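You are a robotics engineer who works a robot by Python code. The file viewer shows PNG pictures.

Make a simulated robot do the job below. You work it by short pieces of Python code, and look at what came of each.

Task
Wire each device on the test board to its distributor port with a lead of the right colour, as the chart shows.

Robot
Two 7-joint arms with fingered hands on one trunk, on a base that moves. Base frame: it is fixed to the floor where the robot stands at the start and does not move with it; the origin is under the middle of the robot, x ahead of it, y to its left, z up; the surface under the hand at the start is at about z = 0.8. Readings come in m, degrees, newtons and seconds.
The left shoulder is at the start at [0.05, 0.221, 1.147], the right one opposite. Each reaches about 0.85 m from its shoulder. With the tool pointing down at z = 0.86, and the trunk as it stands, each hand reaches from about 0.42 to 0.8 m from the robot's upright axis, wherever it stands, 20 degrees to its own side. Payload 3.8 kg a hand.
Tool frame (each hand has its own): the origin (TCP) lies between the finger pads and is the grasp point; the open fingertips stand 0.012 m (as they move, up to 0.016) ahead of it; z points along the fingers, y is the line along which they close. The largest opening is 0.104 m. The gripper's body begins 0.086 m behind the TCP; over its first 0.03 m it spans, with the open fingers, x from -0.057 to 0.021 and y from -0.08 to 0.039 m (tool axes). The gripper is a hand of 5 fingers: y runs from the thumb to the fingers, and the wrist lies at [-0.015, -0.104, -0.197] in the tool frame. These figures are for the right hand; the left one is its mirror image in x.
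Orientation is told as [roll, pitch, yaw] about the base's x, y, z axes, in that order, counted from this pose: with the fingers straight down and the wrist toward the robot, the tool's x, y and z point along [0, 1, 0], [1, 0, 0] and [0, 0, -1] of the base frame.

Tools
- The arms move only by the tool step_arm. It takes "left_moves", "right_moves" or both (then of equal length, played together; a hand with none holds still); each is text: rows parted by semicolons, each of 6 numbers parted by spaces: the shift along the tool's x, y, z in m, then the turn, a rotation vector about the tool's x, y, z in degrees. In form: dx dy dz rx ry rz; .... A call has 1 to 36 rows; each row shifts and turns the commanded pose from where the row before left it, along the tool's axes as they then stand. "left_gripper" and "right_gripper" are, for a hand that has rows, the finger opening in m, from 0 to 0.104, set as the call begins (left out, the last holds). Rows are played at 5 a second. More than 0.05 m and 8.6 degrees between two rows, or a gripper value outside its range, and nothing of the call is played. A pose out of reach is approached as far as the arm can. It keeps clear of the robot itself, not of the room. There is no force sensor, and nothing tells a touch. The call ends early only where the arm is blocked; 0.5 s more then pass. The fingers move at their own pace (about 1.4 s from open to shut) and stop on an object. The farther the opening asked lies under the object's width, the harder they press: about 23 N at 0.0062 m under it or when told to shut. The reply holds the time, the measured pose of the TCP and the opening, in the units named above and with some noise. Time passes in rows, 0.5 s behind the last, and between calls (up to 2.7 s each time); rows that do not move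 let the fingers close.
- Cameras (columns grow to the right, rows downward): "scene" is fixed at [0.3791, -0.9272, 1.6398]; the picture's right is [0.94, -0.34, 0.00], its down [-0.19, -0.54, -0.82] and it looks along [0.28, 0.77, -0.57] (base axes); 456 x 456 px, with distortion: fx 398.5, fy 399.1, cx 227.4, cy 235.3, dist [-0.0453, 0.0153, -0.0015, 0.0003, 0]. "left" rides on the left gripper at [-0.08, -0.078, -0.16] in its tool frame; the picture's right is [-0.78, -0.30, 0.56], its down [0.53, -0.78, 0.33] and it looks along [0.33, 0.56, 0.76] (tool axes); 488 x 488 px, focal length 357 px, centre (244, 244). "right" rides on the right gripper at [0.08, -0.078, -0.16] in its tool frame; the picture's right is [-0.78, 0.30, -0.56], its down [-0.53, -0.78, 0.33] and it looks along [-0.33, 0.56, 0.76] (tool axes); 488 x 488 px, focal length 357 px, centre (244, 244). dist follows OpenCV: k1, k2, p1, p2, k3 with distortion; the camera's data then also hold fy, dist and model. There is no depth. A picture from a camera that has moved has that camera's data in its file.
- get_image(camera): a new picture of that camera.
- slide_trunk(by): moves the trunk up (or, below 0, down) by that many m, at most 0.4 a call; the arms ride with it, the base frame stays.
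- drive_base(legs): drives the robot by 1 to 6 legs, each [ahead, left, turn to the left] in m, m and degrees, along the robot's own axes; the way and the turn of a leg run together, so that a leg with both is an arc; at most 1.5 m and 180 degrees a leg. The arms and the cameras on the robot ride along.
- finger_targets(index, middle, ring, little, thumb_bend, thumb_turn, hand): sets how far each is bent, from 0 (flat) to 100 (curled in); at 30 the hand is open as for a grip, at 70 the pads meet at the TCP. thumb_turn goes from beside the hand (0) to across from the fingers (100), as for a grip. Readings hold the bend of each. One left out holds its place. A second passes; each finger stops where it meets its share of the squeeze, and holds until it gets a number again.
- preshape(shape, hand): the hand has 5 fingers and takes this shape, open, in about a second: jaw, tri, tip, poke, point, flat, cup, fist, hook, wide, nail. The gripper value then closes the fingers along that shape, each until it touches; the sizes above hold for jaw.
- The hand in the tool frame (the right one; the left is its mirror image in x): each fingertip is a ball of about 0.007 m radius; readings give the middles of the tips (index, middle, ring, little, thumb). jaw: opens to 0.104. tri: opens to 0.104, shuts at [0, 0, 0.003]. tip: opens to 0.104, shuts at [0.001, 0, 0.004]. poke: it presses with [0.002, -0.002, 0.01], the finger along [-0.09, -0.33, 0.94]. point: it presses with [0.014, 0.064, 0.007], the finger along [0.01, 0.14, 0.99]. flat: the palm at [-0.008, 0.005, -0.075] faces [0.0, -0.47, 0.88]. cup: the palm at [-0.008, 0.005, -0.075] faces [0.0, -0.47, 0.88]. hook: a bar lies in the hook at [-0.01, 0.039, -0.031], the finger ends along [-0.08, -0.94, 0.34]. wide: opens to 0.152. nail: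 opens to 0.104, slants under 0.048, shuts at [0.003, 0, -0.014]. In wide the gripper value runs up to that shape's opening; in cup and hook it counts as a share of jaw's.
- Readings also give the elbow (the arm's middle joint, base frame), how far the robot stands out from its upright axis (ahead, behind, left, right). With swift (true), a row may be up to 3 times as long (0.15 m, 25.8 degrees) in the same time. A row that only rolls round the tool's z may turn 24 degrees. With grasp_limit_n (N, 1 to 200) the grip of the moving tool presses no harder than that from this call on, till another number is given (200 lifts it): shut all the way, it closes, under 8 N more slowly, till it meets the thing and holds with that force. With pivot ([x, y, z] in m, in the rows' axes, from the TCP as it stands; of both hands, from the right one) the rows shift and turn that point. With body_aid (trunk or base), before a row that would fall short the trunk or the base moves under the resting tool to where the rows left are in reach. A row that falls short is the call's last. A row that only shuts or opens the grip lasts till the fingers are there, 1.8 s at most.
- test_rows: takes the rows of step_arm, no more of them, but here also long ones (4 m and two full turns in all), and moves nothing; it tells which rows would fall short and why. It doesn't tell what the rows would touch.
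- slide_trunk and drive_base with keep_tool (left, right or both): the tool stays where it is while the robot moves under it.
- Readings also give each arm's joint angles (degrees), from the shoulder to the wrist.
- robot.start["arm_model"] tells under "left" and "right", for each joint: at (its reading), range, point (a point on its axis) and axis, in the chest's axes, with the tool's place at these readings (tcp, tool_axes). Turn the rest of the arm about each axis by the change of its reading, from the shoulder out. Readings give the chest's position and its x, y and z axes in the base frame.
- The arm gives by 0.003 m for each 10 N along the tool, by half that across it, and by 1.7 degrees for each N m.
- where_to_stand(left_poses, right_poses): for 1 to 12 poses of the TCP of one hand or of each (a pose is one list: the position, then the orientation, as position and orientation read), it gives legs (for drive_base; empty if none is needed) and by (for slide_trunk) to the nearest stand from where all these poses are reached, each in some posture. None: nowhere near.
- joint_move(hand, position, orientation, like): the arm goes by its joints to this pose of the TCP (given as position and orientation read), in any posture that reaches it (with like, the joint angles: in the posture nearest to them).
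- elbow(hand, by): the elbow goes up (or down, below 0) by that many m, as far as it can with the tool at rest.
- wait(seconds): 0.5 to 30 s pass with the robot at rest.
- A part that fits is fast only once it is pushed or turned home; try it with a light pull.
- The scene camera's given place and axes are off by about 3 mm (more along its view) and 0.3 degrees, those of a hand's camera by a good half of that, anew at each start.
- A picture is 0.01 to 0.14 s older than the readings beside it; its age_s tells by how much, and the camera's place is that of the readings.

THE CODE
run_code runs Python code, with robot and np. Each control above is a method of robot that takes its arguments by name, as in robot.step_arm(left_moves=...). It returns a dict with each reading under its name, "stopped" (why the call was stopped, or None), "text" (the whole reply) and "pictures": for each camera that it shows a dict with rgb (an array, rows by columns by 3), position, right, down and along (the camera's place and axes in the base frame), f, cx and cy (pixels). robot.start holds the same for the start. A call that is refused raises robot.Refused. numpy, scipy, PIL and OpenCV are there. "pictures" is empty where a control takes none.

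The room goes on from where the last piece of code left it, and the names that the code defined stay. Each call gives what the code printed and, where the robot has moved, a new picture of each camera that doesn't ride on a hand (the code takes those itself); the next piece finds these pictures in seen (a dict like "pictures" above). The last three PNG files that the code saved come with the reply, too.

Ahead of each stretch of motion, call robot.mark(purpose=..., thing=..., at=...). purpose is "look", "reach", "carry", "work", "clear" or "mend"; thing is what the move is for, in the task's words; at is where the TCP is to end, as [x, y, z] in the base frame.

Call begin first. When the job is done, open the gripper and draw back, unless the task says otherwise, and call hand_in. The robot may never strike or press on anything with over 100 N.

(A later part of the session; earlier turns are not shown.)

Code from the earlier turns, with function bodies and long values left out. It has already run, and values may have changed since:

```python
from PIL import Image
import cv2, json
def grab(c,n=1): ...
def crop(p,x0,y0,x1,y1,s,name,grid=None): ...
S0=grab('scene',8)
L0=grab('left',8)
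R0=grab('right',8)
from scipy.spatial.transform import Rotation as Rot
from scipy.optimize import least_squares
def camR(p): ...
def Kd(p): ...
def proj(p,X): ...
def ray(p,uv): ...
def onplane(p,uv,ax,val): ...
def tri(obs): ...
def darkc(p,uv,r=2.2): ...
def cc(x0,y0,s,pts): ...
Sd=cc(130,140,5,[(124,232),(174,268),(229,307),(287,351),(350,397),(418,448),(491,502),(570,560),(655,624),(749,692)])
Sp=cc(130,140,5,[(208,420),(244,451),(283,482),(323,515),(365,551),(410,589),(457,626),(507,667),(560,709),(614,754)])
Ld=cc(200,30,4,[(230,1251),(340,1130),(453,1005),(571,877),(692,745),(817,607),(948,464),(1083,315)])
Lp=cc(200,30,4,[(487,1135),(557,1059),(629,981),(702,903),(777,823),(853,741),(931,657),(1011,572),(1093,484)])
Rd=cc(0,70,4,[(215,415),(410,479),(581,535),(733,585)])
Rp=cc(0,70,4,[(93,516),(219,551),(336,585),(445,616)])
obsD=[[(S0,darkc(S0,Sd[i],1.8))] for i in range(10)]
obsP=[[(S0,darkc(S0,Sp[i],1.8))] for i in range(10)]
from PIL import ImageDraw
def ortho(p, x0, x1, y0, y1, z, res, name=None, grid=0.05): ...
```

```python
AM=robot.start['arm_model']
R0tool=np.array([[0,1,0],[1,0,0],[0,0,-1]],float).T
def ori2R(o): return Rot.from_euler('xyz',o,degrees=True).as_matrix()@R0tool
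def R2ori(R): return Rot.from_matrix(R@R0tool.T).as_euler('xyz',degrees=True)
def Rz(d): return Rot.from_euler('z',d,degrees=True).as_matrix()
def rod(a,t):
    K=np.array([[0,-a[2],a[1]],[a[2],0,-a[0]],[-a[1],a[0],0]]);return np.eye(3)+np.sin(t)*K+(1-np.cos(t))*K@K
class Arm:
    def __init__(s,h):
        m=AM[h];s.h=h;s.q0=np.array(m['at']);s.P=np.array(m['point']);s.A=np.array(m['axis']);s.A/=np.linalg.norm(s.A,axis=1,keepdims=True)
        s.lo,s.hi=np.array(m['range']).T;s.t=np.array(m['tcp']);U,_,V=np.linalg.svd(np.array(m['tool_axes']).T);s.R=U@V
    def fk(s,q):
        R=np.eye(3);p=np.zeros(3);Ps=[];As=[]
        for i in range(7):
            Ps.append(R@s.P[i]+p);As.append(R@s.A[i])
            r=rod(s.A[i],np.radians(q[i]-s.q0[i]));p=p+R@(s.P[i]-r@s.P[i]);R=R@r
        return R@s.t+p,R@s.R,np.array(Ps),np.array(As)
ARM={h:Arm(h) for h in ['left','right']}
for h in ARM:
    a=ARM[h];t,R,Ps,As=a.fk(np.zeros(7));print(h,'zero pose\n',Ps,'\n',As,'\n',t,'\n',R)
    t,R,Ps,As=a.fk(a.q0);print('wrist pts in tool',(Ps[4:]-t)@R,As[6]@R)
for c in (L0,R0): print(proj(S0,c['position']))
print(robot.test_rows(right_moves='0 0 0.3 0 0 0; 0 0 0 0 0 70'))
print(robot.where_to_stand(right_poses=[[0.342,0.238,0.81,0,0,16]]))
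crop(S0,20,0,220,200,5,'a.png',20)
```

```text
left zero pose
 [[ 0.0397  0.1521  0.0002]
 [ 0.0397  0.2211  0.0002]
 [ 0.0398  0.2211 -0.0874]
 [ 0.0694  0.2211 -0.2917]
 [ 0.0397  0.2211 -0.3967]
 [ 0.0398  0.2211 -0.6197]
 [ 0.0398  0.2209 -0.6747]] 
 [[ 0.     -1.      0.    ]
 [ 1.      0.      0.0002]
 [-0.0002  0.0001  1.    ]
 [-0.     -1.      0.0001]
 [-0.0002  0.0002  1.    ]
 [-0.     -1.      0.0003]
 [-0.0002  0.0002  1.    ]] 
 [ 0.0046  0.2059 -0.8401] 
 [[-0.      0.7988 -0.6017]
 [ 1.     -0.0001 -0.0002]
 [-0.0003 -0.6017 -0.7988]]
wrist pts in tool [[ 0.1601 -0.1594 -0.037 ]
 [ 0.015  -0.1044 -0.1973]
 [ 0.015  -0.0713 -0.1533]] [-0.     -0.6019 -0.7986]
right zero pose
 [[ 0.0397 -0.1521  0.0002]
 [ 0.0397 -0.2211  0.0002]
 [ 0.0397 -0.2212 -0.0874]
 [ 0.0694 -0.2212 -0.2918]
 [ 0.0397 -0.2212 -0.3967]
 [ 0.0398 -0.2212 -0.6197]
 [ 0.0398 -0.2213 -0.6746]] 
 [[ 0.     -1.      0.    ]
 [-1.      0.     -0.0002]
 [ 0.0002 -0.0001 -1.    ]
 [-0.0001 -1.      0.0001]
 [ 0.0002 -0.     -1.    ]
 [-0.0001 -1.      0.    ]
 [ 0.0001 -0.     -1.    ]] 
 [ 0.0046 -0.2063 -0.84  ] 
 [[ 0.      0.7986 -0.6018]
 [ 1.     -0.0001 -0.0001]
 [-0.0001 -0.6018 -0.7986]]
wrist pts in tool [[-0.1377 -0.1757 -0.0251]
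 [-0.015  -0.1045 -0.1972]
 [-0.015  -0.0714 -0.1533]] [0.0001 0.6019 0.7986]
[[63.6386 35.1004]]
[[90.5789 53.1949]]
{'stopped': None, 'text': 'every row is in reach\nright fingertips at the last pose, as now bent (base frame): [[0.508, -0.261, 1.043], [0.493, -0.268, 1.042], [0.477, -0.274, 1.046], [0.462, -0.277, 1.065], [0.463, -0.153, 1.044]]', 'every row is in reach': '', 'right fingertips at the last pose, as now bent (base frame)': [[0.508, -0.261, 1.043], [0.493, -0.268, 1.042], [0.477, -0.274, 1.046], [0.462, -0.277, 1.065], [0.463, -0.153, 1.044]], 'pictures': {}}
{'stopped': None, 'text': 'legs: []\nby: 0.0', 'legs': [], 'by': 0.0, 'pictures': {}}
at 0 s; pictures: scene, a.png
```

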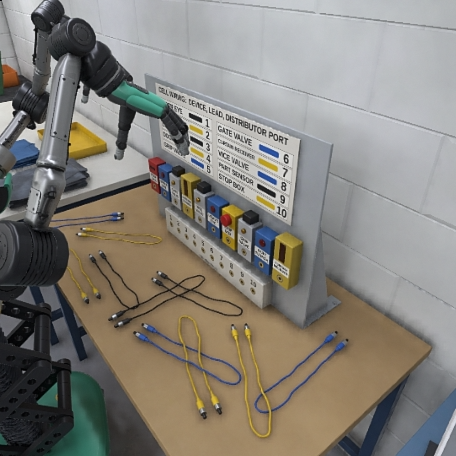

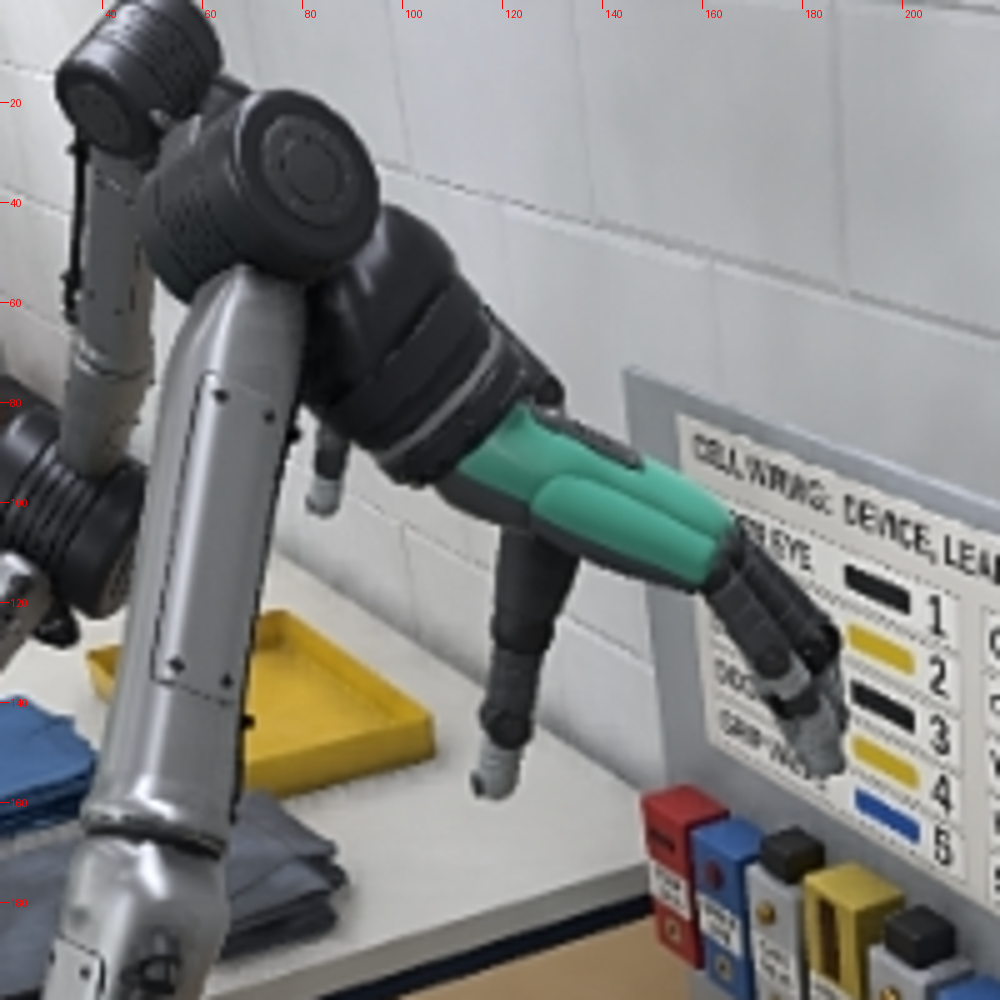

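```python
robot.mark(purpose='reach',thing='lead plug',at=[0.652,-0.24,0.81])
r=robot.preshape(shape='tip',hand='right')
print(r['text'])
S1=grab('scene',4);R1=grab('right',2)
crop(S1,60,40,220,200,6,'a.png',20)
crop(R1,0,0,488,488,2,'b.png',40)
```

```text
clock: 0.9
left_position: [0.4426, 0.1796, 1.3472]
left_orientation: [0.0, 0.0, 0.0]
left_opening: 0.1035
left_shape: jaw
left_bend: [30.0, 30.0, 30.0, 30.0, 30.0, 97.0]
left_fingertips: [[-0.0057, 0.0577, 0.0032], [0.011, 0.0586, 0.0047], [0.0285, 0.0601, -0.0007], [0.0428, 0.0575, -0.0187], [-0.0009, -0.0588, 0.0021]]
left_joint angles: [133.6, 40.0, -63.7, 86.7, 87.2, -115.2, 45.9]
left_elbow: [0.2385, 0.3877, 1.2964]
right_position: [0.4822, -0.2086, 1.3458]
right_orientation: [0.0, 0.0, 0.0]
right_opening: 0.1033
right_shape: tip
right_bend: [31.0, 90.0, 92.0, 92.0, 30.0, 97.0]
right_fingertips: [[-0.0003, 0.0576, 0.003], [-0.0081, -0.003, -0.0422], [-0.0246, -0.0063, -0.05], [-0.0364, -0.0082, -0.0557], [-0.0003, -0.0598, 0.0014]]
right_joint angles: [128.0, 38.4, -58.9, 79.8, -101.1, 115.1, -142.6]
right_elbow: [0.256, -0.382, 1.2821]
trunk travel left (down, up): [-0.225, 0.231]
robot x, y, heading: [-0.0004, 0.0008, 0.1]
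stands out: [0.55, 0.321, 0.466, 0.461]
chest position: [0.0108, -0.0003, 1.1519]
chest axes: [[0.99, 0.0, -0.141], [0.0, 1.0, 0.0], [0.141, 0.0, 0.99]]
at 1 s; pictures: scene, a.png, b.png
```

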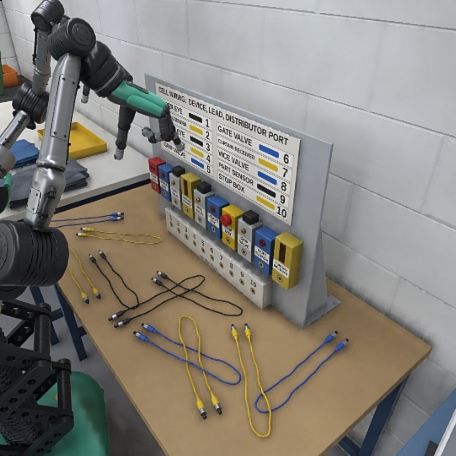

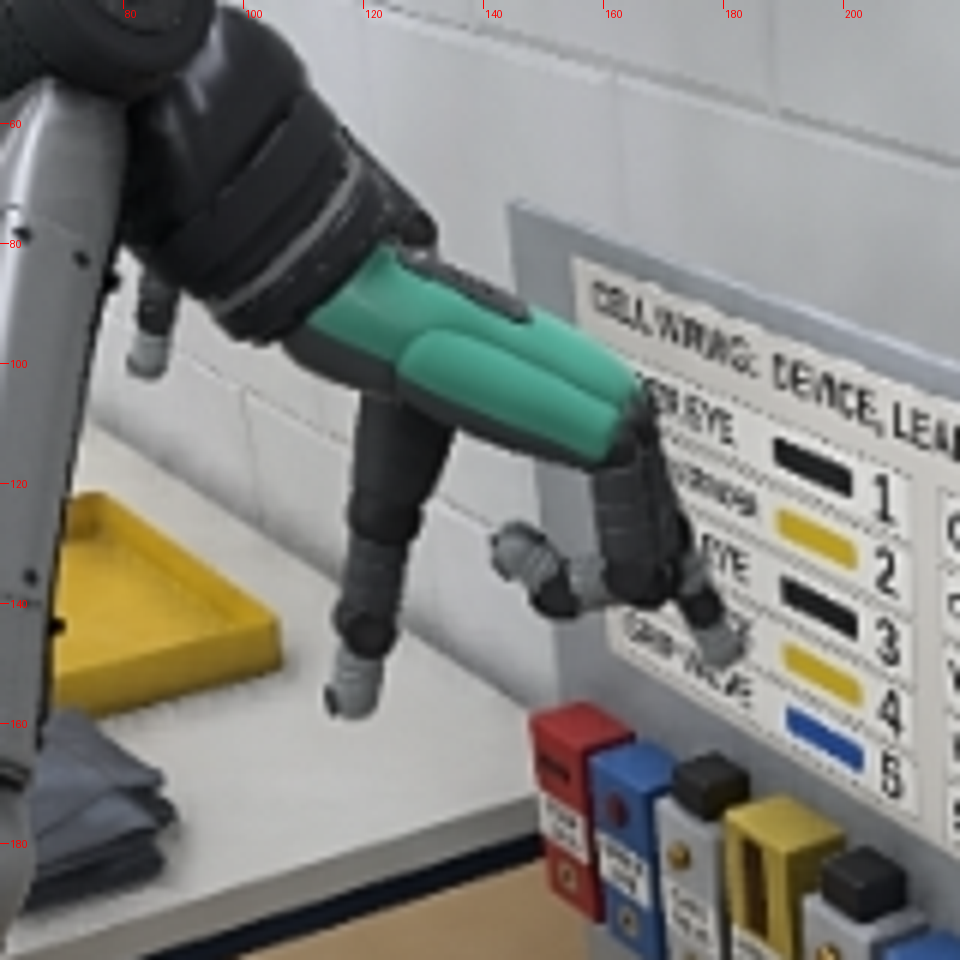

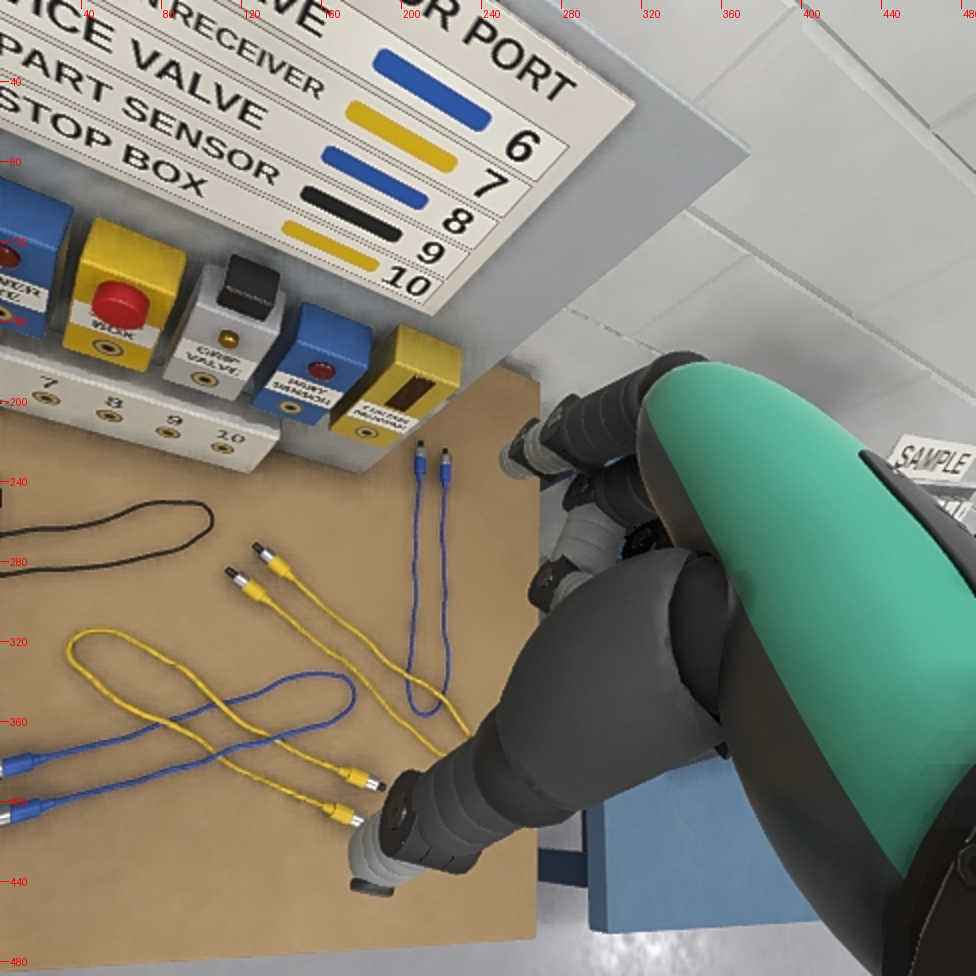

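```python
TP=np.array(r['right_position'])
for nm,px,xt in [('little PIP',(640,580),-0.043),('little DIP',(555,595),-0.039),('little tip',(517,550),-0.0364),('index tip',(720,643),0),('thumb tip',(352,692),0)]:
    X=onplane(S1,cc(60,40,6,[px])[0],1,TP[1]+xt)[0]; print(nm,(X-TP)@R0tool)
for nm,px,xt in [('mid PIP',(588,490),-0.011),('mid DIP',(552,588),-0.009),('ring PIP',(640,540),-0.028),('index DIP',(560,415),0.003),('index tip',(520,457),0),('thumb tip',(372,862),0)]:
    X=onplane(R1,cc(0,0,2,[px])[0],1,TP[1]+xt)[0]; print(nm,(X-TP)@R0tool)
def Rx(t): return rod(np.array([1.,0,0]),t)
def Ry(t): return rod(np.array([0,1.,0]),t)
def Rzz(t): return rod(np.array([0,0,1.]),t)
U=np.array([0.0297,0,-0.2919]);Lw=np.array([-0.0297,0,-0.328])
Rzero=np.array([[0,0.7987,-0.6017],[1,0,0],[0,-0.6017,-0.7987]])
LO=ARM['left'].lo;HI=ARM['left'].hi
SG={'left':1,'right':-1}
def ik_all(h,p,R,chest,psis=np.radians(np.arange(-180,180,3.0))):
    """all postures (deg), elbow positions (base) and margins for TCP pose p,R; chest=(pos,Rchest)"""
    s=SG[h];cp,cR=chest
    pc=cR.T@(p-cp);Rc=cR.T@R
    W=pc+Rc@np.array([0.015*s,-0.1044,-0.1973]);S=np.array([0.0397,0.2211*s,0.0002])
    v=W-S;d=np.linalg.norm(v)
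    a=np.linalg.norm(U);b=np.linalg.norm(Lw)
    c=(d*d-a*a-b*b)/(2*a*b)
    if abs(c)>1: return np.zeros((0,7)),np.zeros((0,3)),np.zeros(0),np.zeros(0)
    q4=np.arccos(c)+np.arctan2(U[0],-U[2])+np.arctan2(-Lw[0],-Lw[2])
    R4=Ry(-q4);w=U+R4@Lw;e1=w/np.linalg.norm(w);e2=U-e1*(U@e1);e2/=np.linalg.norm(e2);Fl=np.c_[e1,e2,np.cross(e1,e2)]
    f1=v/d;dn=cR.T@np.array([0,0,-1.]);f2=dn-f1*(dn@f1);f2/=np.linalg.norm(f2);f3=np.cross(f1,f2)
    g2=np.outer(np.cos(psis),f2)+np.outer(np.sin(psis)*s,f3)
    G=np.stack([np.tile(f1,(len(psis),1)),g2,np.cross(f1,g2)],2)
    Rs=G@Fl.T
    Rw=np.transpose(Rs@R4,(0,2,1))@Rc@Rzero.T
    b2=np.arcsin(np.clip(-Rs[:,1,2],-1,1));b1=np.arctan2(Rs[:,0,2],Rs[:,2,2]);b3=np.arctan2(Rs[:,1,0],Rs[:,1,1])
    c2=np.arccos(np.clip(Rw[:,2,2],-1,1));c1=np.arctan2(Rw[:,1,2],Rw[:,0,2]);c3=np.arctan2(Rw[:,2,1],-Rw[:,2,0])
    out=[];E=[];PS=[]
    wr=lambda x:(x+180)%360-180
    for sh in (0,1):
        B=(b1,b2,b3) if sh==0 else (b1+np.pi,np.pi-b2,b3+np.pi)
        for wf in (0,1):
            C=(c1,c2,c3) if wf==0 else (c1+np.pi,-c2,c3+np.pi)
            q=wr(np.degrees(np.c_[-B[0],s*B[1],s*B[2],np.full(len(psis),q4),s*C[0],-C[1],s*C[2]]))
            out.append(q);E.append((S+Rs@U)@cR.T+cp);PS.append(np.degrees(psis))
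    q=np.vstack(out);E=np.vstack(E);PS=np.concatenate(PS)
    mg=np.minimum(q-LO,HI-q).min(1)
    return q,E,mg,PS
def chest_of(r): return np.array(r['chest position']),np.array(r['chest axes']).T
for h in ARM:
    q,E,mg,PS=ik_all(h,np.array(r[h+'_position']),ori2R(r[h+'_orientation']),chest_of(r))
    i=np.argmin(np.abs(q-r[h+'_joint angles']).sum(1));print(h,q[i],E[i],PS[i],r[h+'_elbow'])
```

```text
little PIP [-0.043   0.0249 -0.0364]
little DIP [-0.039  -0.     -0.0336]
little tip [-0.0364 -0.0092 -0.0476]
index tip [0.     0.0572 0.0044]
thumb tip [ 0.     -0.06    0.0038]
mid PIP [-0.011   0.047  -0.0191]
mid DIP [-0.009   0.0131 -0.0183]
ring PIP [-0.028   0.0379 -0.0256]
index DIP [ 0.003   0.0685 -0.0147]
index tip [0.     0.0648 0.008 ]
thumb tip [ 0.     -0.0587  0.0091]
left [ 134.0955   40.1302  -64.5524   86.7511   87.6576 -114.7078   45.9356] [0.2372 0.3884 1.2981] 75.0 [0.2385, 0.3877, 1.2964]
right [ 128.2957   38.3879  -59.1449   79.7152 -100.8743  114.9836 -142.5464] [ 0.2539 -0.3827  1.2827] 66.0 [0.256, -0.382, 1.2821]
at 1 s; pictures: none, as the robot has not moved
```

```python
def grip_R(h,a,th=35,roll=0,rev=False):
    a=np.array(a,float);a/=np.linalg.norm(a)
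    u=np.array([0,0,1.])-a*a[2];u/=np.linalg.norm(u);u=rod(a,np.radians(roll))@u
    t=np.radians(th);z=a*np.sin(t)-u*np.cos(t);x=(a*np.cos(t)+u*np.sin(t))*(1 if h=='right' else -1)*(-1 if rev else 1)
    return np.c_[x,np.cross(z,x),z]
def dirv(phi): return np.array([np.cos(np.radians(phi)),np.sin(np.radians(phi)),0])
# board model: centre (x,y) of port row, yaw, port z, dev z, dev offset along n, dev offset along t, pitches
def sockets(b):
    n=dirv(b[2]);t=dirv(b[2]+90);c=np.array([b[0],b[1],0])
    k=5.5-np.arange(1,11)
    P=c+np.outer(k*b[7],t)+[0,0,b[3]];D=c+n*b[5]+np.outer(k*b[8]+b[6],t)+[0,0,b[4]]
    return D,P
def corr(p,e):
    p=dict(p);R=camR(p);dR=Rot.from_rotvec(e[3:6]).as_matrix()
    p['position']=p['position']+R.T@e[:3];R2=dR@R;p['right'],p['down'],p['along']=R2;return p
def resid(x):
    D,P=sockets(x[:9]);E={id(S0):x[9:15],id(L0):x[15:21],id(R0):x[21:27]};out=[]
    for X,o in zip(np.vstack([D,P]),obsD+obsP):
        for p,uv in o: out+=list((proj(corr(p,E[id(p)]),X)[0]-uv)/0.15)
    out+=list(x[9:15]/np.array([.003,.003,.005,.005,.005,.005]))+list(x[15:27]/np.tile([.002,.002,.003,.003,.003,.003],2))
    return np.array(out)
x0=np.r_[0.67,0.071,18.5,0.848,0.963,0,0,0.05,0.072,np.zeros(18)]
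sol=least_squares(resid,x0,x_scale=np.r_[.001,.001,.1,np.ones(24)*.001]);print(sol.x[:9],sol.x[9:].reshape(3,6),np.sqrt(np.mean(sol.fun**2)))
print(np.sqrt(np.diag(np.linalg.inv(sol.jac.T@sol.jac)))[:9])
BOARD=sol.x[:9].copy();ECAM={'scene':sol.x[9:15],'left':sol.x[15:21],'right':sol.x[21:27]}
DEV,PORT=sockets(BOARD);N=dirv(BOARD[2]);T=dirv(BOARD[2]+90)
print('button',tri([(S0,cc(130,140,5,[(473,405)])[0]),(L0,cc(200,30,4,[(948,362)])[0]),(R0,cc(0,70,4,[(238,337)])[0])]))
CH=chest_of(r)
def show(h,p,R,chest,nm=''):
    q,E,mg,PS=ik_all(h,p,R,chest);s=nm+' '+h+':'
    if len(q)==0: print(s,'out of reach');return
    for br in (1,-1):
        ok=(mg>4)&(np.sign(q[:,5])==br)&(PS>-10)&(PS<130)
        if ok.any():
            i=np.where(ok)[0][np.argmin(np.abs(PS[ok]-55))]
            s+=f' | br{br:+d} psi {PS[ok].min():.0f}..{PS[ok].max():.0f} {np.round(q[i]).astype(int)} ez {E[i,2]:.2f}'
    print(s)
LEADS={'B1':((0.415,0.462),-3),'Y1':((0.285,0.39),148),'K1':((0.342,0.238),106),'Y2':((0.303,0.055),-75),'K2':((0.515,0.06),120),'K3':((0.358,-0.063),200),'B2':((0.435,-0.145),125),'Y3':((0.537,-0.415),-90),'Y4':((0.652,-0.24),80),'B3':((0.89,-0.338),18)}
for k,(xy,ph) in LEADS.items():
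    for h in ('left','right'):
        show(h,np.r_[xy,0.81],grip_R(h,dirv(ph)),CH,k)
for j in range(10):
    for h in ('left','right'):
        show(h,PORT[j]-N*0.025,grip_R(h,N),CH,f'P{j+1}')
```

```text
[ 0.6739  0.0734 18.394   0.8452  0.9611 -0.0003  0.      0.0503  0.0724] [[ 0.001  -0.0041 -0.0026  0.0027 -0.0033 -0.0021]
 [ 0.0001  0.0009  0.003  -0.0008  0.0018  0.0011]
 [ 0.0007  0.0014  0.0008  0.0004 -0.0015  0.0001]] 0.8740259528858999
[0.0024 0.002  0.1149 0.0038 0.0032 0.0003 0.0002 0.0002 0.0003]
button (array([ 0.6935, -0.0335,  1.037 ]), [array([ 0.79, -1.21]), array([-0.99,  1.57]), array([0.88, 3.01])])
B1 left: | br-1 psi -9..114 [-24  40  17 127  -1 -74 115] ez 0.95
B1 right: out of reach
Y1 left: | br+1 psi 93..129 [ 56  71 -68  91 -72 110  90] ez 1.07 | br-1 psi 93..129 [  56   71  -68   91  108 -110  -90] ez 1.07
Y1 right:
K1 left: | br+1 psi 96..129 [  85   40 -103   93  -74  110   85] ez 1.08 | br-1 psi 96..129 [  85   40 -103   93  106 -110  -95] ez 1.08
K1 right: | br+1 psi 93..117 [  87    4 -112  105 -160   50  -51] ez 1.08 | br-1 psi -9..129 [ 54   9 -86 105  14 -59  95] ez 0.95
Y2 left:
Y2 right:
K2 left: out of reach
K2 right: | br+1 psi 27..129 [  51   26  -57   88 -111   49 -157] ez 0.96 | br-1 psi -9..120 [ 51  26 -57  88  69 -49  23] ez 0.96
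K3 left: | br+1 psi -9..129 [ 70  34 -86  98 -73  50 168] ez 1.02 | br-1 psi -9..117 [ 48  28 -60  98  89 -66  -9] ez 0.95
K3 right: | br+1 psi 42..129 [ 53  25 -56  82 -82 103 132] ez 0.96 | br-1 psi 42..126 [  53   25  -56   82   98 -103  -48] ez 0.96
B2 left: out of reach
B2 right: | br+1 psi -9..129 [  13   17    3  106 -117   90  168] ez 0.87 | br-1 psi -9..117 [ 18  46 -19 106  85 -64  -5] ez 0.95
Y3 left: out of reach
Y3 right: out of reach
Y4 left: out of reach
Y4 right: | br+1 psi 15..129 [  43   41  -32   76 -116   45 -151] ez 0.97 | br-1 psi -9..126 [ 43  41 -32  76  64 -45  29] ez 0.97
B3 left: out of reach
B3 right: out of reach
P1 left: | br+1 psi -9..129 [  71   39  -79   92 -154  111  -13] ez 1.04 | br-1 psi -9..78 [  71   39  -79   92   26 -111  167] ez 1.04
P1 right: out of reach
P2 left: | br+1 psi -9..129 [  77   30  -85   85 -149  111  -10] ez 1.05 | br-1 psi -9..21 [  40    7  -29   85  -31 -111  131] ez 0.91
P2 right: out of reach
P3 left: | br+1 psi -9..129 [  79   21  -87   76 -147  111   -9] ez 1.05 | br-1 psi -9..18 [  45    0  -30   76  -34 -110  134] ez 0.93
P3 right: out of reach
P4 left: | br+1 psi -6..129 [  77   10  -82   64 -152  111  -12] ez 1.04 | br-1 psi -6..75 [  77   10  -82   64   28 -111  168] ez 1.04
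P4 right:
P5 left: | br+1 psi 9..129 [  76   -3  -78   47 -158  108  -16] ez 1.04 | br-1 psi 9..78 [  70   -5  -65   47    6 -109  158] ez 1.02
P5 right: | br+1 psi 75..117 [  78  -14  -87   46 -158   89  -31] ez 1.05 | br-1 psi 39..117 [ 69 -16 -71  46   2 -91 141] ez 1.02
P6 left: out of reach
P6 right: | br+1 psi 15..129 [  78   -5  -86   55 -159   89  -32] ez 1.05 | br-1 psi 15..129 [ 68  -7 -69  55   2 -91 139] ez 1.01
P7 left: out of reach
P7 right: | br+1 psi 3..129 [  77    3  -84   60 -159   87  -34] ez 1.05 | br-1 psi 3..129 [ 67   0 -66  60   2 -89 136] ez 1.00
P8 left: out of reach
P8 right: | br+1 psi -3..129 [  77   10  -83   64 -160   85  -37] ez 1.04 | br-1 psi -3..129 [ 65   6 -64  64   3 -87 133] ez 1.00
P9 left: out of reach
P9 right: | br+1 psi -9..129 [  78   15  -84   65 -158   81  -39] ez 1.05 | br-1 psi -9..129 [ 65  11 -61  65   3 -83 129] ez 1.00
P10 left: out of reach
P10 right: | br+1 psi -9..129 [  76   20  -78   65 -160   77  -44] ez 1.04 | br-1 psi -9..129 [ 64  16 -58  65   4 -79 125] ez 1.00
at 1 s; pictures: none, as the robot has not moved
```

```python
ST=r
def fkb(h,q,chest):
    t,R,Ps,As=ARM[h].fk(q);return chest[1]@t+chest[0],chest[1]@R,Ps@chest[1].T+chest[0]
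def pick_q(h,p,R,chest,psi=55,br=-1):
    q,E,mg,PS=ik_all(h,p,R,chest);ok=(mg>3)&(np.sign(q[:,5])==br)
    i=np.where(ok)[0][np.argmin(np.abs(PS[ok]-psi))];return q[i]
for tgt in [(0.55,-0.30,0.98),(0.60,-0.29,0.95)]:
    tgt=np.array(tgt);Rg=grip_R('right',dirv(80))
    q1=pick_q('right',tgt,Rg,CH);q0=np.array(ST['right_joint angles']);p0=np.array(ST['right_position'])
    print(q1)
    for s in np.linspace(0,1,11):
        p,R,Ps=fkb('right',q0+(q1-q0)*s,CH);d=tgt-p0;u=np.clip((p-p0)@d/(d@d),0,1)
        print(round(s,1),p,'n',round(p@N,3),'dev',round(np.linalg.norm(p-p0-u*d),3))
for h,hd in (('right',0),('right',18.4)):
  for roll in (0,15,30):
    ch=(Rz(hd)@CH[0],Rz(hd)@CH[1])
    for j in (5,9):
        q,E,mg,PS=ik_all(h,PORT[j]-N*0.025,grip_R(h,N,roll=roll),ch)
        print(hd,roll,j+1,[ (int(round(PS[i])),np.round(q[i]).astype(int).tolist()) for i in range(len(q)) if q[i,5]<0 and abs(q[i,1])<90 and round(PS[i]) in (30,60,90)])
```

```text
[ 26.3893  57.3517  -1.7298 106.8296  72.0427 -66.7724  38.8591]
0.0 [ 0.4826 -0.2093  1.3449] n 0.392 dev 0.001
0.1 [ 0.4926 -0.1194  1.3316] n 0.43 dev 0.091
0.2 [ 0.4783 -0.0618  1.3647] n 0.434 dev 0.148
0.3 [ 0.4751 -0.0609  1.4258] n 0.432 dev 0.168
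0.4 [ 0.5055 -0.1149  1.4756] n 0.443 dev 0.162
0.5 [ 0.5663 -0.1995  1.4773] n 0.474 dev 0.156
0.6 [ 0.6333 -0.2813  1.4164] n 0.512 dev 0.182
0.7 [ 0.6773 -0.3345  1.3059] n 0.537 dev 0.212
0.8 [ 0.6784 -0.3495  1.1763] n 0.533 dev 0.185
0.9 [ 0.6328 -0.3328  1.0603] n 0.495 dev 0.107
1.0 [ 0.55   -0.3003  0.9802] n 0.427 dev 0.0
[ 38.421   53.4239 -15.9782  95.4995  69.6665 -61.9797  36.0407]
0.0 [ 0.4826 -0.2093  1.3449] n 0.392 dev 0.001
0.1 [ 0.4956 -0.1214  1.3318] n 0.432 dev 0.089
0.2 [ 0.4871 -0.0614  1.3619] n 0.443 dev 0.148
0.3 [ 0.4896 -0.053   1.4195] n 0.448 dev 0.172
0.4 [ 0.5248 -0.0977  1.4685] n 0.467 dev 0.171
0.5 [ 0.5904 -0.1756  1.4718] n 0.505 dev 0.169
0.6 [ 0.6632 -0.256   1.4119] n 0.549 dev 0.198
0.7 [ 0.7134 -0.3127  1.2988] n 0.578 dev 0.223
0.8 [ 0.72   -0.3331  1.1626] n 0.578 dev 0.191
0.9 [ 0.6786 -0.3208  1.0379] n 0.543 dev 0.109
1.0 [ 0.6    -0.2903  0.9502] n 0.478 dev 0.0
0 0 6 [(30, [58, -13, -49, 55, -19, -89, 129]), (60, [71, -6, -74, 55, 8, -91, 141]), (90, [85, -5, -99, 55, 34, -86, 153])]
0 0 10 [(30, [54, 6, -36, 65, -14, -78, 113]), (60, [67, 17, -63, 65, 9, -79, 128]), (90, [85, 21, -94, 65, 31, -74, 143])]
0 15 6 [(30, [57, -8, -46, 62, -5, -87, 130]), (60, [71, 1, -71, 62, 20, -85, 144]), (90, [87, 3, -97, 62, 45, -78, 157])]
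0 15 10 [(30, [56, 9, -32, 65, 2, -77, 112]), (60, [68, 21, -60, 65, 24, -74, 127]), (90, [86, 25, -92, 65, 46, -65, 140])]
0 30 6 [(30, [57, -3, -43, 66, 9, -84, 131]), (60, [71, 7, -68, 66, 33, -78, 146]), (90, [88, 10, -95, 66, 55, -67, 157])]
0 30 10 [(30, [58, 12, -29, 62, 18, -76, 111]), (60, [69, 24, -58, 62, 41, -69, 124]), (90, [87, 28, -91, 62, 62, -57, 134])]
18.4 0 6 [(30, [46, 9, -39, 81, -20, -101, 127]), (60, [63, 22, -65, 81, 7, -103, 146]), (90, [85, 25, -96, 81, 34, -96, 163])]
18.4 0 10 [(30, [35, 24, -16, 88, -14, -86, 111]), (60, [49, 43, -44, 88, 7, -87, 131]), (90, [78, 52, -87, 88, 28, -81, 149])]
18.4 15 6 [(30, [45, 13, -34, 87, -6, -98, 131]), (60, [62, 28, -61, 87, 19, -96, 150]), (90, [86, 33, -94, 87, 42, -86, 167])]
18.4 15 10 [(30, [36, 27, -11, 88, 2, -86, 112]), (60, [47, 47, -39, 88, 23, -81, 131]), (90, [79, 57, -85, 88, 41, -71, 148])]
18.4 30 6 [(30, [43, 17, -28, 90, 8, -93, 134]), (60, [59, 34, -56, 90, 31, -86, 153]), (90, [86, 40, -93, 90, 51, -73, 168])]
18.4 30 10 [(30, [36, 29, -7, 86, 18, -84, 112]), (60, [46, 50, -34, 86, 38, -75, 129]), (90, [78, 61, -82, 86, 56, -61, 143])]
at 1 s; pictures: none, as the robot has not moved
```

```python
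def upd(r):
    global ST
    ST=r
    if r.get('stopped'): print('STOPPED',r['stopped'])
    return r
def pose(h): return np.array(ST[h+'_position']),ori2R(ST[h+'_orientation'])
def rep(h): print(h,'p',ST[h+'_position'],'o',ST[h+'_orientation'],'open',ST[h+'_opening'],'q',ST[h+'_joint angles'],'elbow',ST[h+'_elbow'],'t',ST['clock'])
tgt=np.array([0.60,-0.28,0.93]);Rg=grip_R('right',dirv(80))
q1=pick_q('right',tgt,Rg,CH,psi=55)
robot.mark(purpose='reach',thing='yellow lead, first plug',at=[0.686,-0.25,0.81])
try:
    upd(robot.joint_move(hand='right',position=tgt.tolist(),orientation=R2ori(Rg).tolist(),like=q1.tolist()))
    print(ST['text'])
    R2=grab('right',3);crop(R2,0,0,488,488,2,'b.png',40)
except robot.Refused as e: print('refused',e)
```

```text
clock: 6.2
left_position: [0.4425, 0.1795, 1.3474]
left_orientation: [0.0, 0.0, 0.0]
left_opening: 0.1035
left_shape: jaw
left_bend: [30.0, 30.0, 30.0, 30.0, 30.0, 97.0]
left_fingertips: [[-0.0057, 0.0577, 0.0032], [0.011, 0.0586, 0.0047], [0.0285, 0.0601, -0.0007], [0.0428, 0.0575, -0.0187], [-0.0009, -0.0588, 0.0021]]
left_joint angles: [133.5, 40.0, -63.7, 86.7, 87.2, -115.2, 45.9]
left_elbow: [0.2391, 0.3885, 1.299]
right_position: [0.6005, -0.281, 0.9295]
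right_orientation: [35.2, 0.0, -9.8]
right_opening: 0.1038
right_shape: tip
right_bend: [30.0, 93.0, 95.0, 96.0, 30.0, 97.0]
right_fingertips: [[0.0, 0.0576, 0.0021], [-0.0092, -0.0033, -0.0472], [-0.0248, -0.0073, -0.0554], [-0.036, -0.0086, -0.0606], [0.0005, -0.0599, 0.0017]]
right_joint angles: [36.4, 52.5, -17.0, 95.9, 68.1, -59.4, 36.3]
right_elbow: [0.1633, -0.4476, 0.9972]
trunk travel left (down, up): [-0.225, 0.231]
robot x, y, heading: [-0.0004, 0.0008, 0.1]
stands out: [0.668, 0.321, 0.466, 0.522]
chest position: [0.0106, -0.0004, 1.1521]
chest axes: [[0.9901, 0.0, -0.1407], [0.0, 1.0, 0.0], [0.1407, -0.0001, 0.9901]]
at 6 s; pictures: scene, b.png
```

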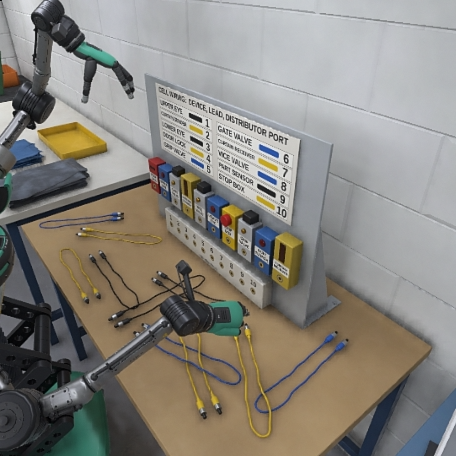

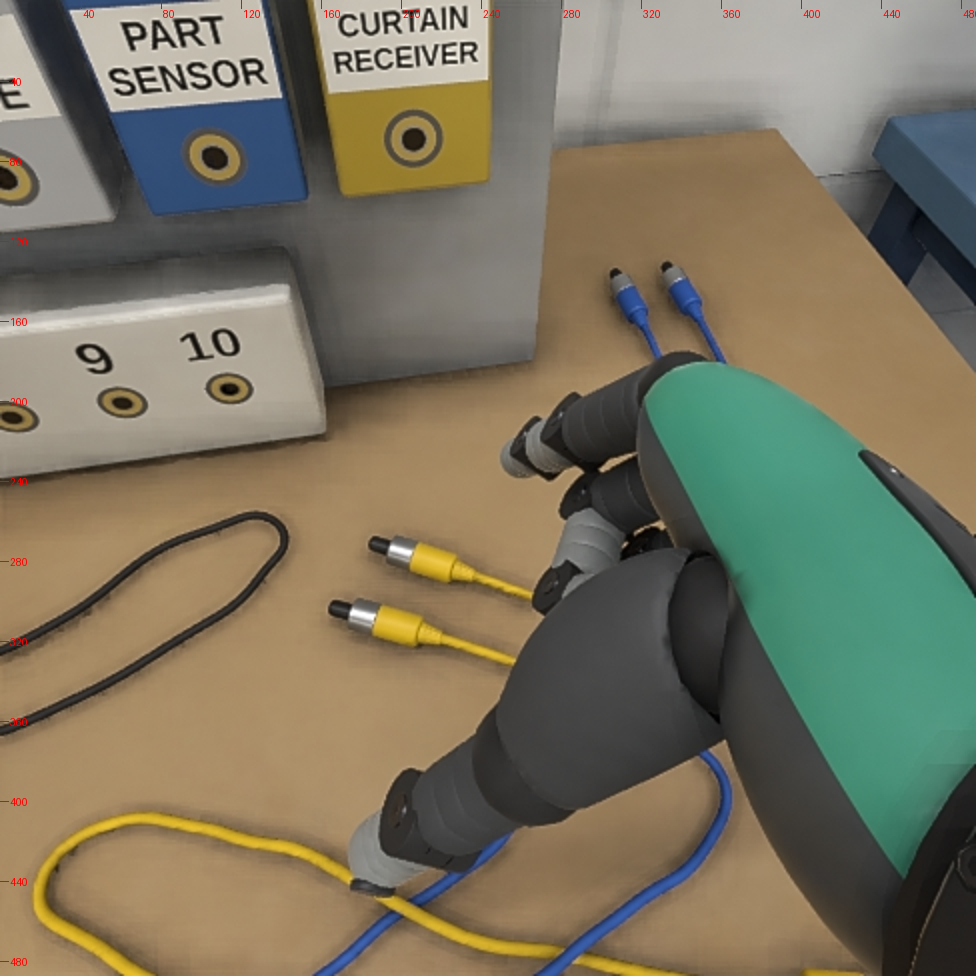

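```python
S2=grab('scene',8)
crop(S2,140,70,310,230,6,'a.png')
crop(S2,130,240,280,360,7,'b.png',20)
print(R2['position'],R2['along'])
R2c=corr(R2,ECAM['right'])
im=ortho(R2c,0.62,0.72,-0.31,-0.19,0.8055,0.0001,'c.png',0.01)
for j in (7,8,9): print(proj(R2c,PORT[j]),proj(R2c,DEV[j]))
```

```text
[ 0.5203 -0.2925  1.1058] [ 0.5771  0.065  -0.814 ]
[[  7.3756 208.3878]] [[ 4.0617 89.0446]]
[[ 62.6065 201.2231]] [[109.7641  79.3996]]
[[115.9098 194.3084]] [[208.5238  70.3881]]
at 6 s; pictures: a.png, b.png, c.png
```

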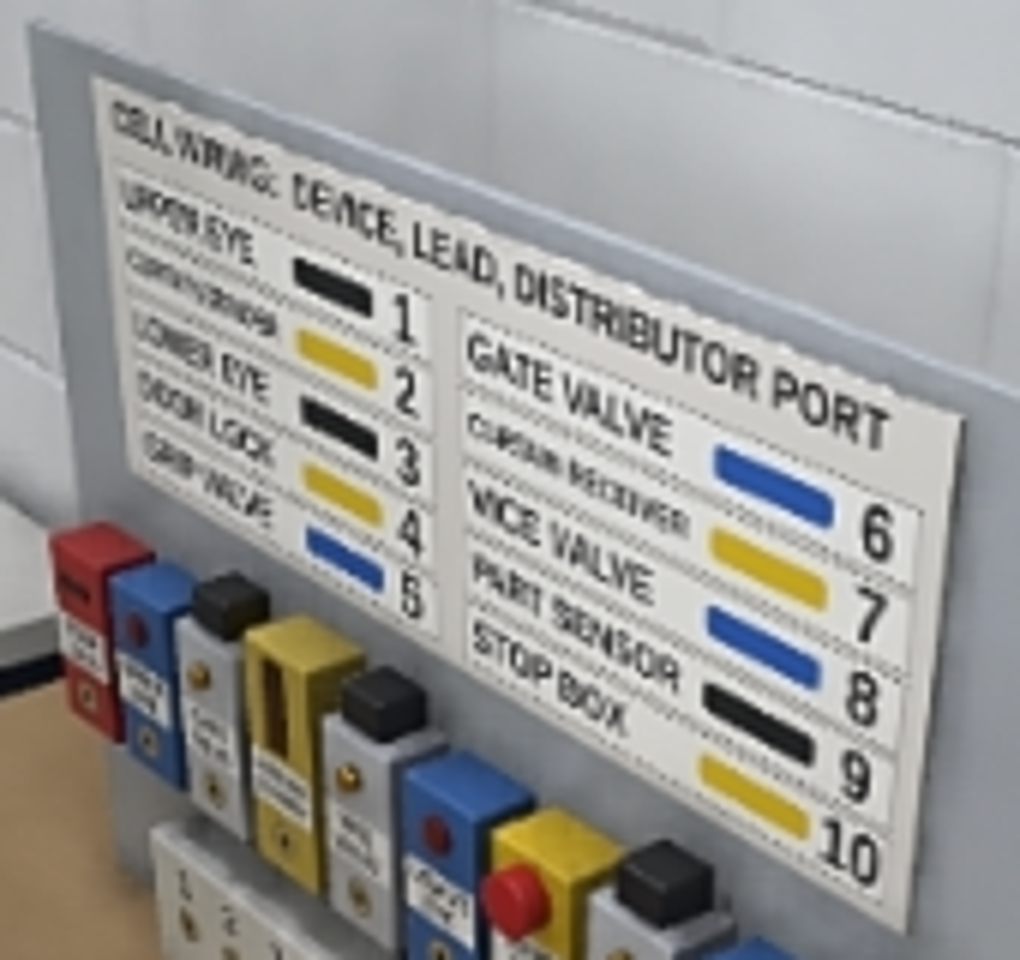

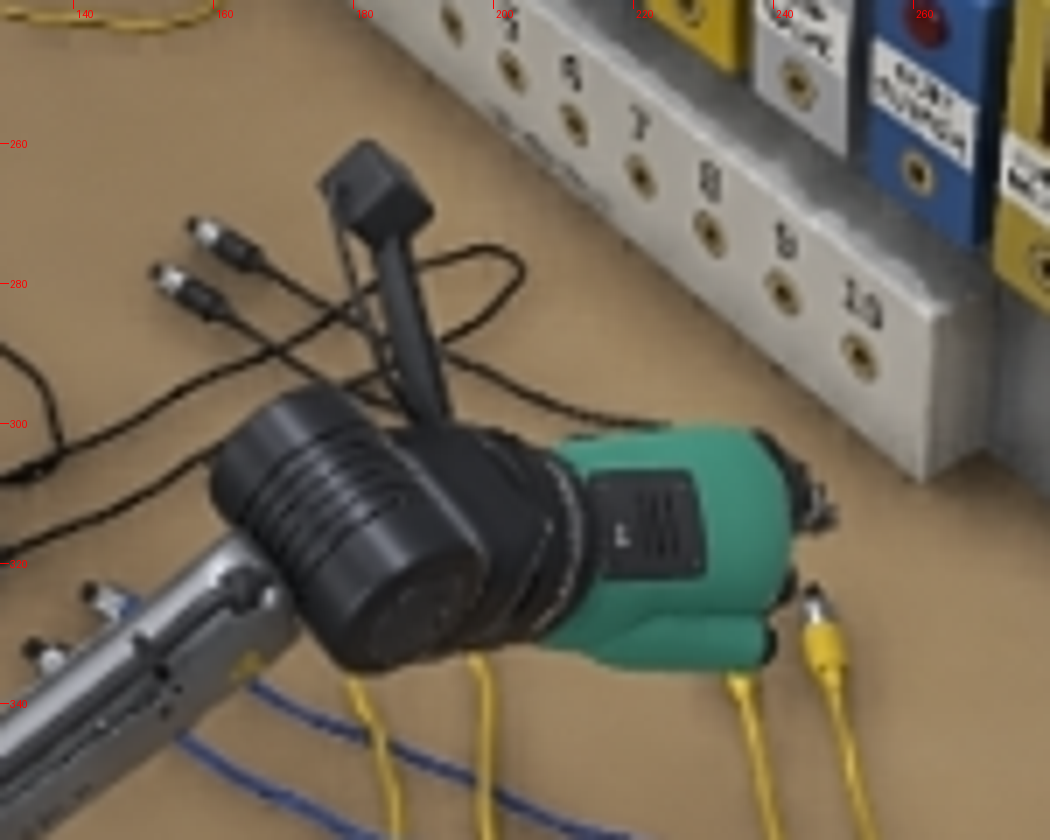

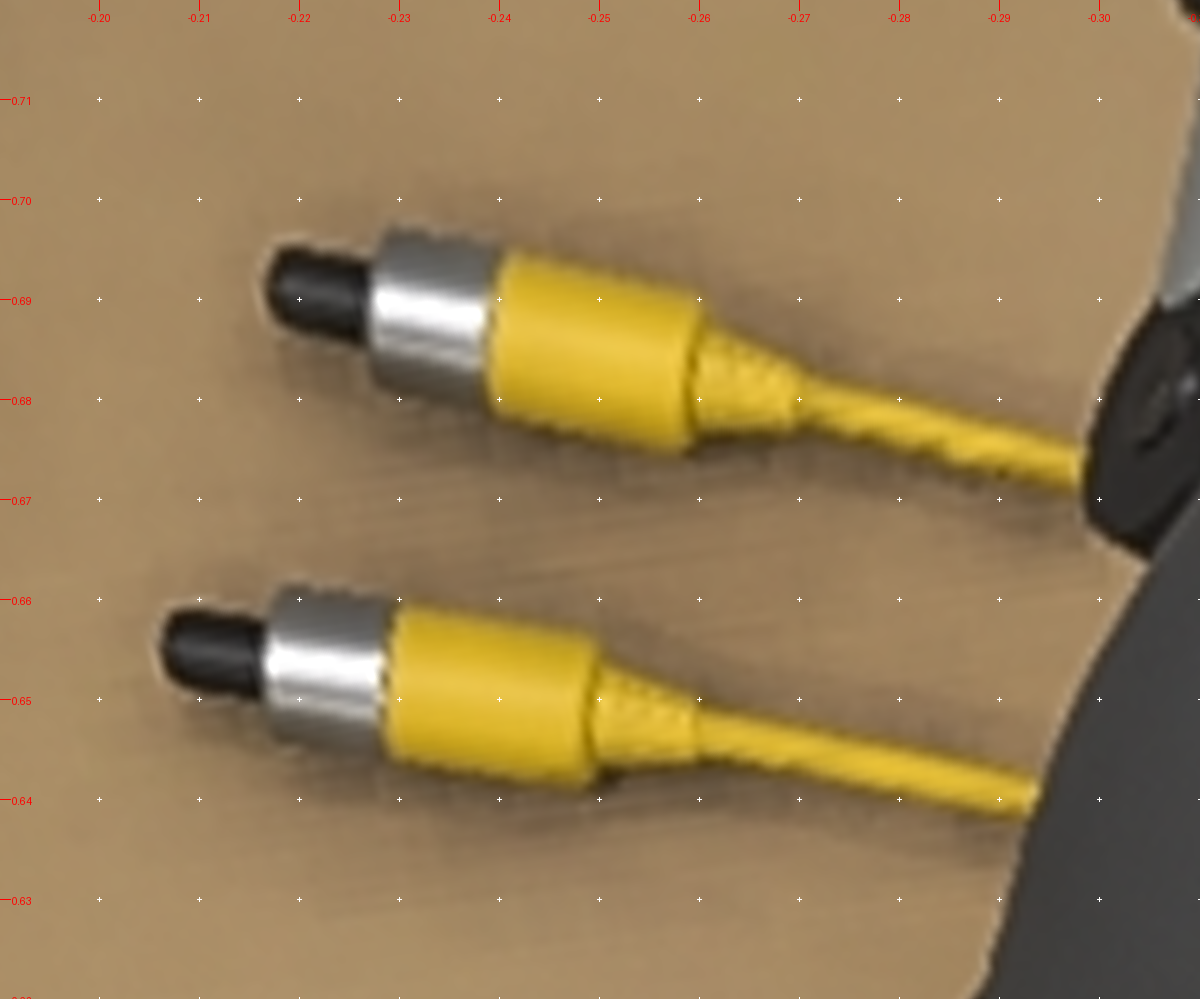

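```python
import time
from scipy.optimize import minimize
from scipy.ndimage import map_coordinates, gaussian_filter
UP=np.array([0,0,1.])
def pj(p,X):
    Xc=(np.atleast_2d(X)-p['position'])@camR(p).T
    K,d=Kd(p); a=Xc[:,0]/Xc[:,2];b=Xc[:,1]/Xc[:,2];r2=a*a+b*b;k=1+d[0]*r2+d[1]*r2*r2
    return np.c_[K[0,0]*(a*k+2*d[2]*a*b+d[3]*(r2+2*a*a))+K[0,2],K[1,1]*(b*k+d[2]*(r2+2*b*b)+2*d[3]*a*b)+K[1,2]]
def img(p): return p['avg'] if 'avg' in p else p['rgb'].astype(np.float32)
def samp(p,X):
    uv=pj(p,X);I=img(p);return np.stack([map_coordinates(I[...,c],[uv[:,1],uv[:,0]],order=1,mode='nearest') for c in range(3)],1)
_rr=np.arange(0.0005,0.0095,0.0005);_aa=np.arange(24)*np.pi/12
_ring=(np.outer(_rr,np.cos(_aa)),np.outer(_rr,np.sin(_aa)))
def find_socket(pc,X,srch=0.004):
    uv=pj(pc,X+np.array([T*0.009,-T*0.009,UP*0.009,-UP*0.009]));H,W=pc['rgb'].shape[:2]
    if (X-pc['position'])@pc['along']<0.03 or uv.min()<1 or uv[:,0].max()>W-2 or uv[:,1].max()>H-2: return None
    def prof(d): return samp(pc,X+np.outer(_ring[0].ravel()+d[0],T)+np.outer(_ring[1].ravel()+d[1],UP)).reshape(len(_rr),24,3)
    def sc(d):
        P=prof(d);g=P[...,0]; return g[_rr<0.003].mean()-g[(_rr>0.0047)&(_rr<0.0063)].mean()
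    gs=np.arange(-srch,srch+1e-6,0.001);d0=min(((a,b) for a in gs for b in gs),key=sc)
    def asym(d):
        P=prof(np.array(d)*1e-3)[_rr<0.0082];return np.mean((P-np.roll(P,12,1))**2)
    s=minimize(asym,np.array(d0)*1e3,method='Nelder-Mead',options=dict(xatol=.01,fatol=.01,initial_simplex=np.array(d0)*1e3+np.array([[0,0],[.5,0],[0,.5]])))
    d=s.x*1e-3;con=-sc(d)
    return dict(uv=pj(pc,X+d[0]*T+d[1]*UP)[0],d=d,asym=np.sqrt(s.fun),con=con,prof=prof(d).mean(1))
VIEWS=[]
def add_view(p,cam,verbose=True,skip=(),srch=0.004):
    pc=corr(p,ECAM[cam]);o={}
    for k,X in enumerate(np.vstack([DEV,PORT])):
        if k in skip: continue
        f=find_socket(pc,X,srch)
        if f is None: continue
        good=f['con']>35 and f['asym']<0.16*f['con'] and np.abs(f['d']).max()<srch+0.001
        if verbose: print(('D%d'%(k+1) if k<10 else 'P%d'%(k-9)),np.round(f['d']*1e3,2),round(f['con']),round(f['asym'],1),good,end=' | ')
        if good:o[k]=f['uv']
    if verbose: print()
    if o: VIEWS.append(dict(p={k:v for k,v in p.items() if k not in('rgb','avg')},cam=cam,obs=o))
    return o
def BA(verbose=True):
    global BOARD,DEV,PORT,N,T
    cams=['scene','left','right'];nv=len(VIEWS)
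    def res(x):
        D,P=sockets(x[:9]);X=np.vstack([D,P]);out=[]
        for i,v in enumerate(VIEWS):
            c=cams.index(v['cam']);e=x[9+6*c:15+6*c]+x[27+6*i:33+6*i];pc=corr(v['p'],e);ks=list(v['obs'])
            out.append(((pj(pc,X[ks])-np.array([v['obs'][k] for k in ks]))/0.15).ravel())
        out.append(x[9:15]/np.array([.003,.003,.005,.005,.005,.005]));out.append(x[15:27]/np.tile([.002,.002,.003,.003,.003,.003],2))
        out.append(x[27:]/np.concatenate([[1e-5]*6 if v['cam']=='scene' else [.0002]*3+[.0006]*3 for v in VIEWS]))
        return np.concatenate(out)
    x0=np.r_[BOARD,ECAM['scene'],ECAM['left'],ECAM['right'],np.zeros(6*nv)]
    s=least_squares(res,x0,x_scale=np.r_[.001,.001,.1,np.ones(len(x0)-3)*.001],loss='soft_l1',f_scale=2)
    BOARD=s.x[:9].copy()
    for i,c in enumerate(cams):ECAM[c]=s.x[9+6*i:15+6*i].copy()
    DEV,PORT=sockets(BOARD);N=dirv(BOARD[2]);T=dirv(BOARD[2]+90)
    if verbose:
        print('board',BOARD,'rms',round(np.sqrt(np.mean(s.fun**2)),2));print('sd',np.sqrt(np.diag(np.linalg.inv(s.jac.T@s.jac)))[:9])
        for c in cams:print(c,ECAM[c]*1e3)
for p,c in ((S2,'scene'),(L0,'left'),(R0,'right'),(R2,'right')): add_view(p,c)
BA()
f=find_socket(corr(R2,ECAM['right']),DEV[9]);print(np.c_[_rr*1e3,f['prof']].round(1))
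```

```text
D1 [-2.53  1.57] 21 3.0 False | D2 [-0.73  0.98] 19 3.9 False | D3 [-1.36  1.25] 30 6.2 False | D4 [-2.32  1.09] 34 3.9 False | D5 [-1.01  0.81] 19 3.9 False | D6 [-0.6   0.57] 39 5.3 True | D7 [ 0.07 -0.2 ] 35 5.9 False | D8 [ 0.29 -0.05] 37 5.6 True | D9 [ 0.6  -0.48] 44 11.1 False | D10 [ 0.15 -0.21] 57 6.1 True | P1 [-2.15  1.29] 23 4.6 False | P2 [-1.37  0.83] 20 4.8 False | P3 [-0.67  0.87] 35 3.5 False | P4 [-0.24  0.37] 23 5.5 False | P5 [0.23 0.28] 25 8.0 False | P6 [-0.32 -0.29] 27 6.2 False | P7 [ 0.25 -0.17] 37 3.5 True | P8 [ 0.05 -0.3 ] 35 3.3 True | P9 [ 0.44 -0.63] 37 8.1 False | P10 [ 0.27 -0.35] 38 7.1 False | 
D1 [ 0.18 -0.05] 59 5.8 True | D2 [-0.04  0.06] 60 5.3 True | D3 [-0.14 -0.06] 65 5.4 True | D4 [-0.09 -0.07] 68 5.7 True | D5 [-0.01  0.  ] 72 4.8 True | D6 [-0.05 -0.01] 72 4.4 True | D7 [0.05 0.  ] 71 4.0 True | D8 [ 0.02 -0.07] 72 6.4 True | P1 [ 0.09 -0.16] 41 5.9 True | P2 [ 0.29 -0.07] 44 5.4 True | P3 [ 0.02 -0.3 ] 48 5.4 True | P4 [ 0.04 -0.1 ] 49 5.7 True | P5 [ 0.03 -0.11] 51 4.7 True | P6 [ 0.08 -0.09] 54 2.4 True | P7 [ 0.   -0.09] 53 3.2 True | P8 [-0.02 -0.07] 52 5.5 True | P9 [ 0.02 -0.21] 50 6.8 True | 
D7 [-0.15  0.08] 81 3.5 True | D8 [-0.24  0.01] 85 7.2 True | D9 [-0.37  0.12] 80 5.8 True | D10 [-0.46 -0.02] 73 8.2 True | P7 [-0.35 -0.21] 64 10.6 False | P8 [-0.24  0.1 ] 63 10.7 False | P9 [-0.46 -0.22] 54 5.3 True | P10 [-0.21  0.1 ] 58 10.4 False | 
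D9 [1.74 0.76] 109 3.7 True | D10 [1.51 0.94] 110 5.0 True | P9 [1.53 0.36] 98 5.3 True | P10 [1.41 0.43] 116 10.1 True | 
board [ 0.6724  0.0737 18.3562  0.8481  0.9637 -0.0002 -0.      0.0501  0.0722] rms 0.23
sd [0.0019 0.0011 0.1194 0.0013 0.0012 0.0003 0.0002 0.0001 0.0002]
scene [ 0.6344 -1.7699  0.5482 -0.972  -1.9704  1.4017]
left [-1.2074  1.129   2.0561 -1.0331  0.7511  0.5971]
right [ 1.149   0.5991 -0.058   1.2557  0.5444 -0.4165]
[[  0.5  40.3  31.9  20.6]
 [  1.   40.2  31.8  20.5]
 [  1.5  40.1  31.6  20.5]
 [  2.   39.7  31.2  20.4]
 [  2.5  38.6  30.4  20. ]
 [  3.   35.7  28.   18.2]
 [  3.5  35.   27.6  17.6]
 [  4.   53.4  45.3  32.6]
 [  4.5  98.7  87.9  68. ]
 [  5.  139.4 124.5  93.1]
 [  5.5 152.8 133.3  88.7]
 [  6.  157.8 134.9  79.2]
 [  6.5 159.2 134.3  72.4]
 [  7.  160.1 135.1  72.5]
 [  7.5 160.7 137.3  79.4]
 [  8.  152.1 132.2  84.8]
 [  8.5 123.3 108.1  74.2]
 [  9.   91.8  81.1  60.1]]
at 6 s; pictures: none, as the robot has not moved
```

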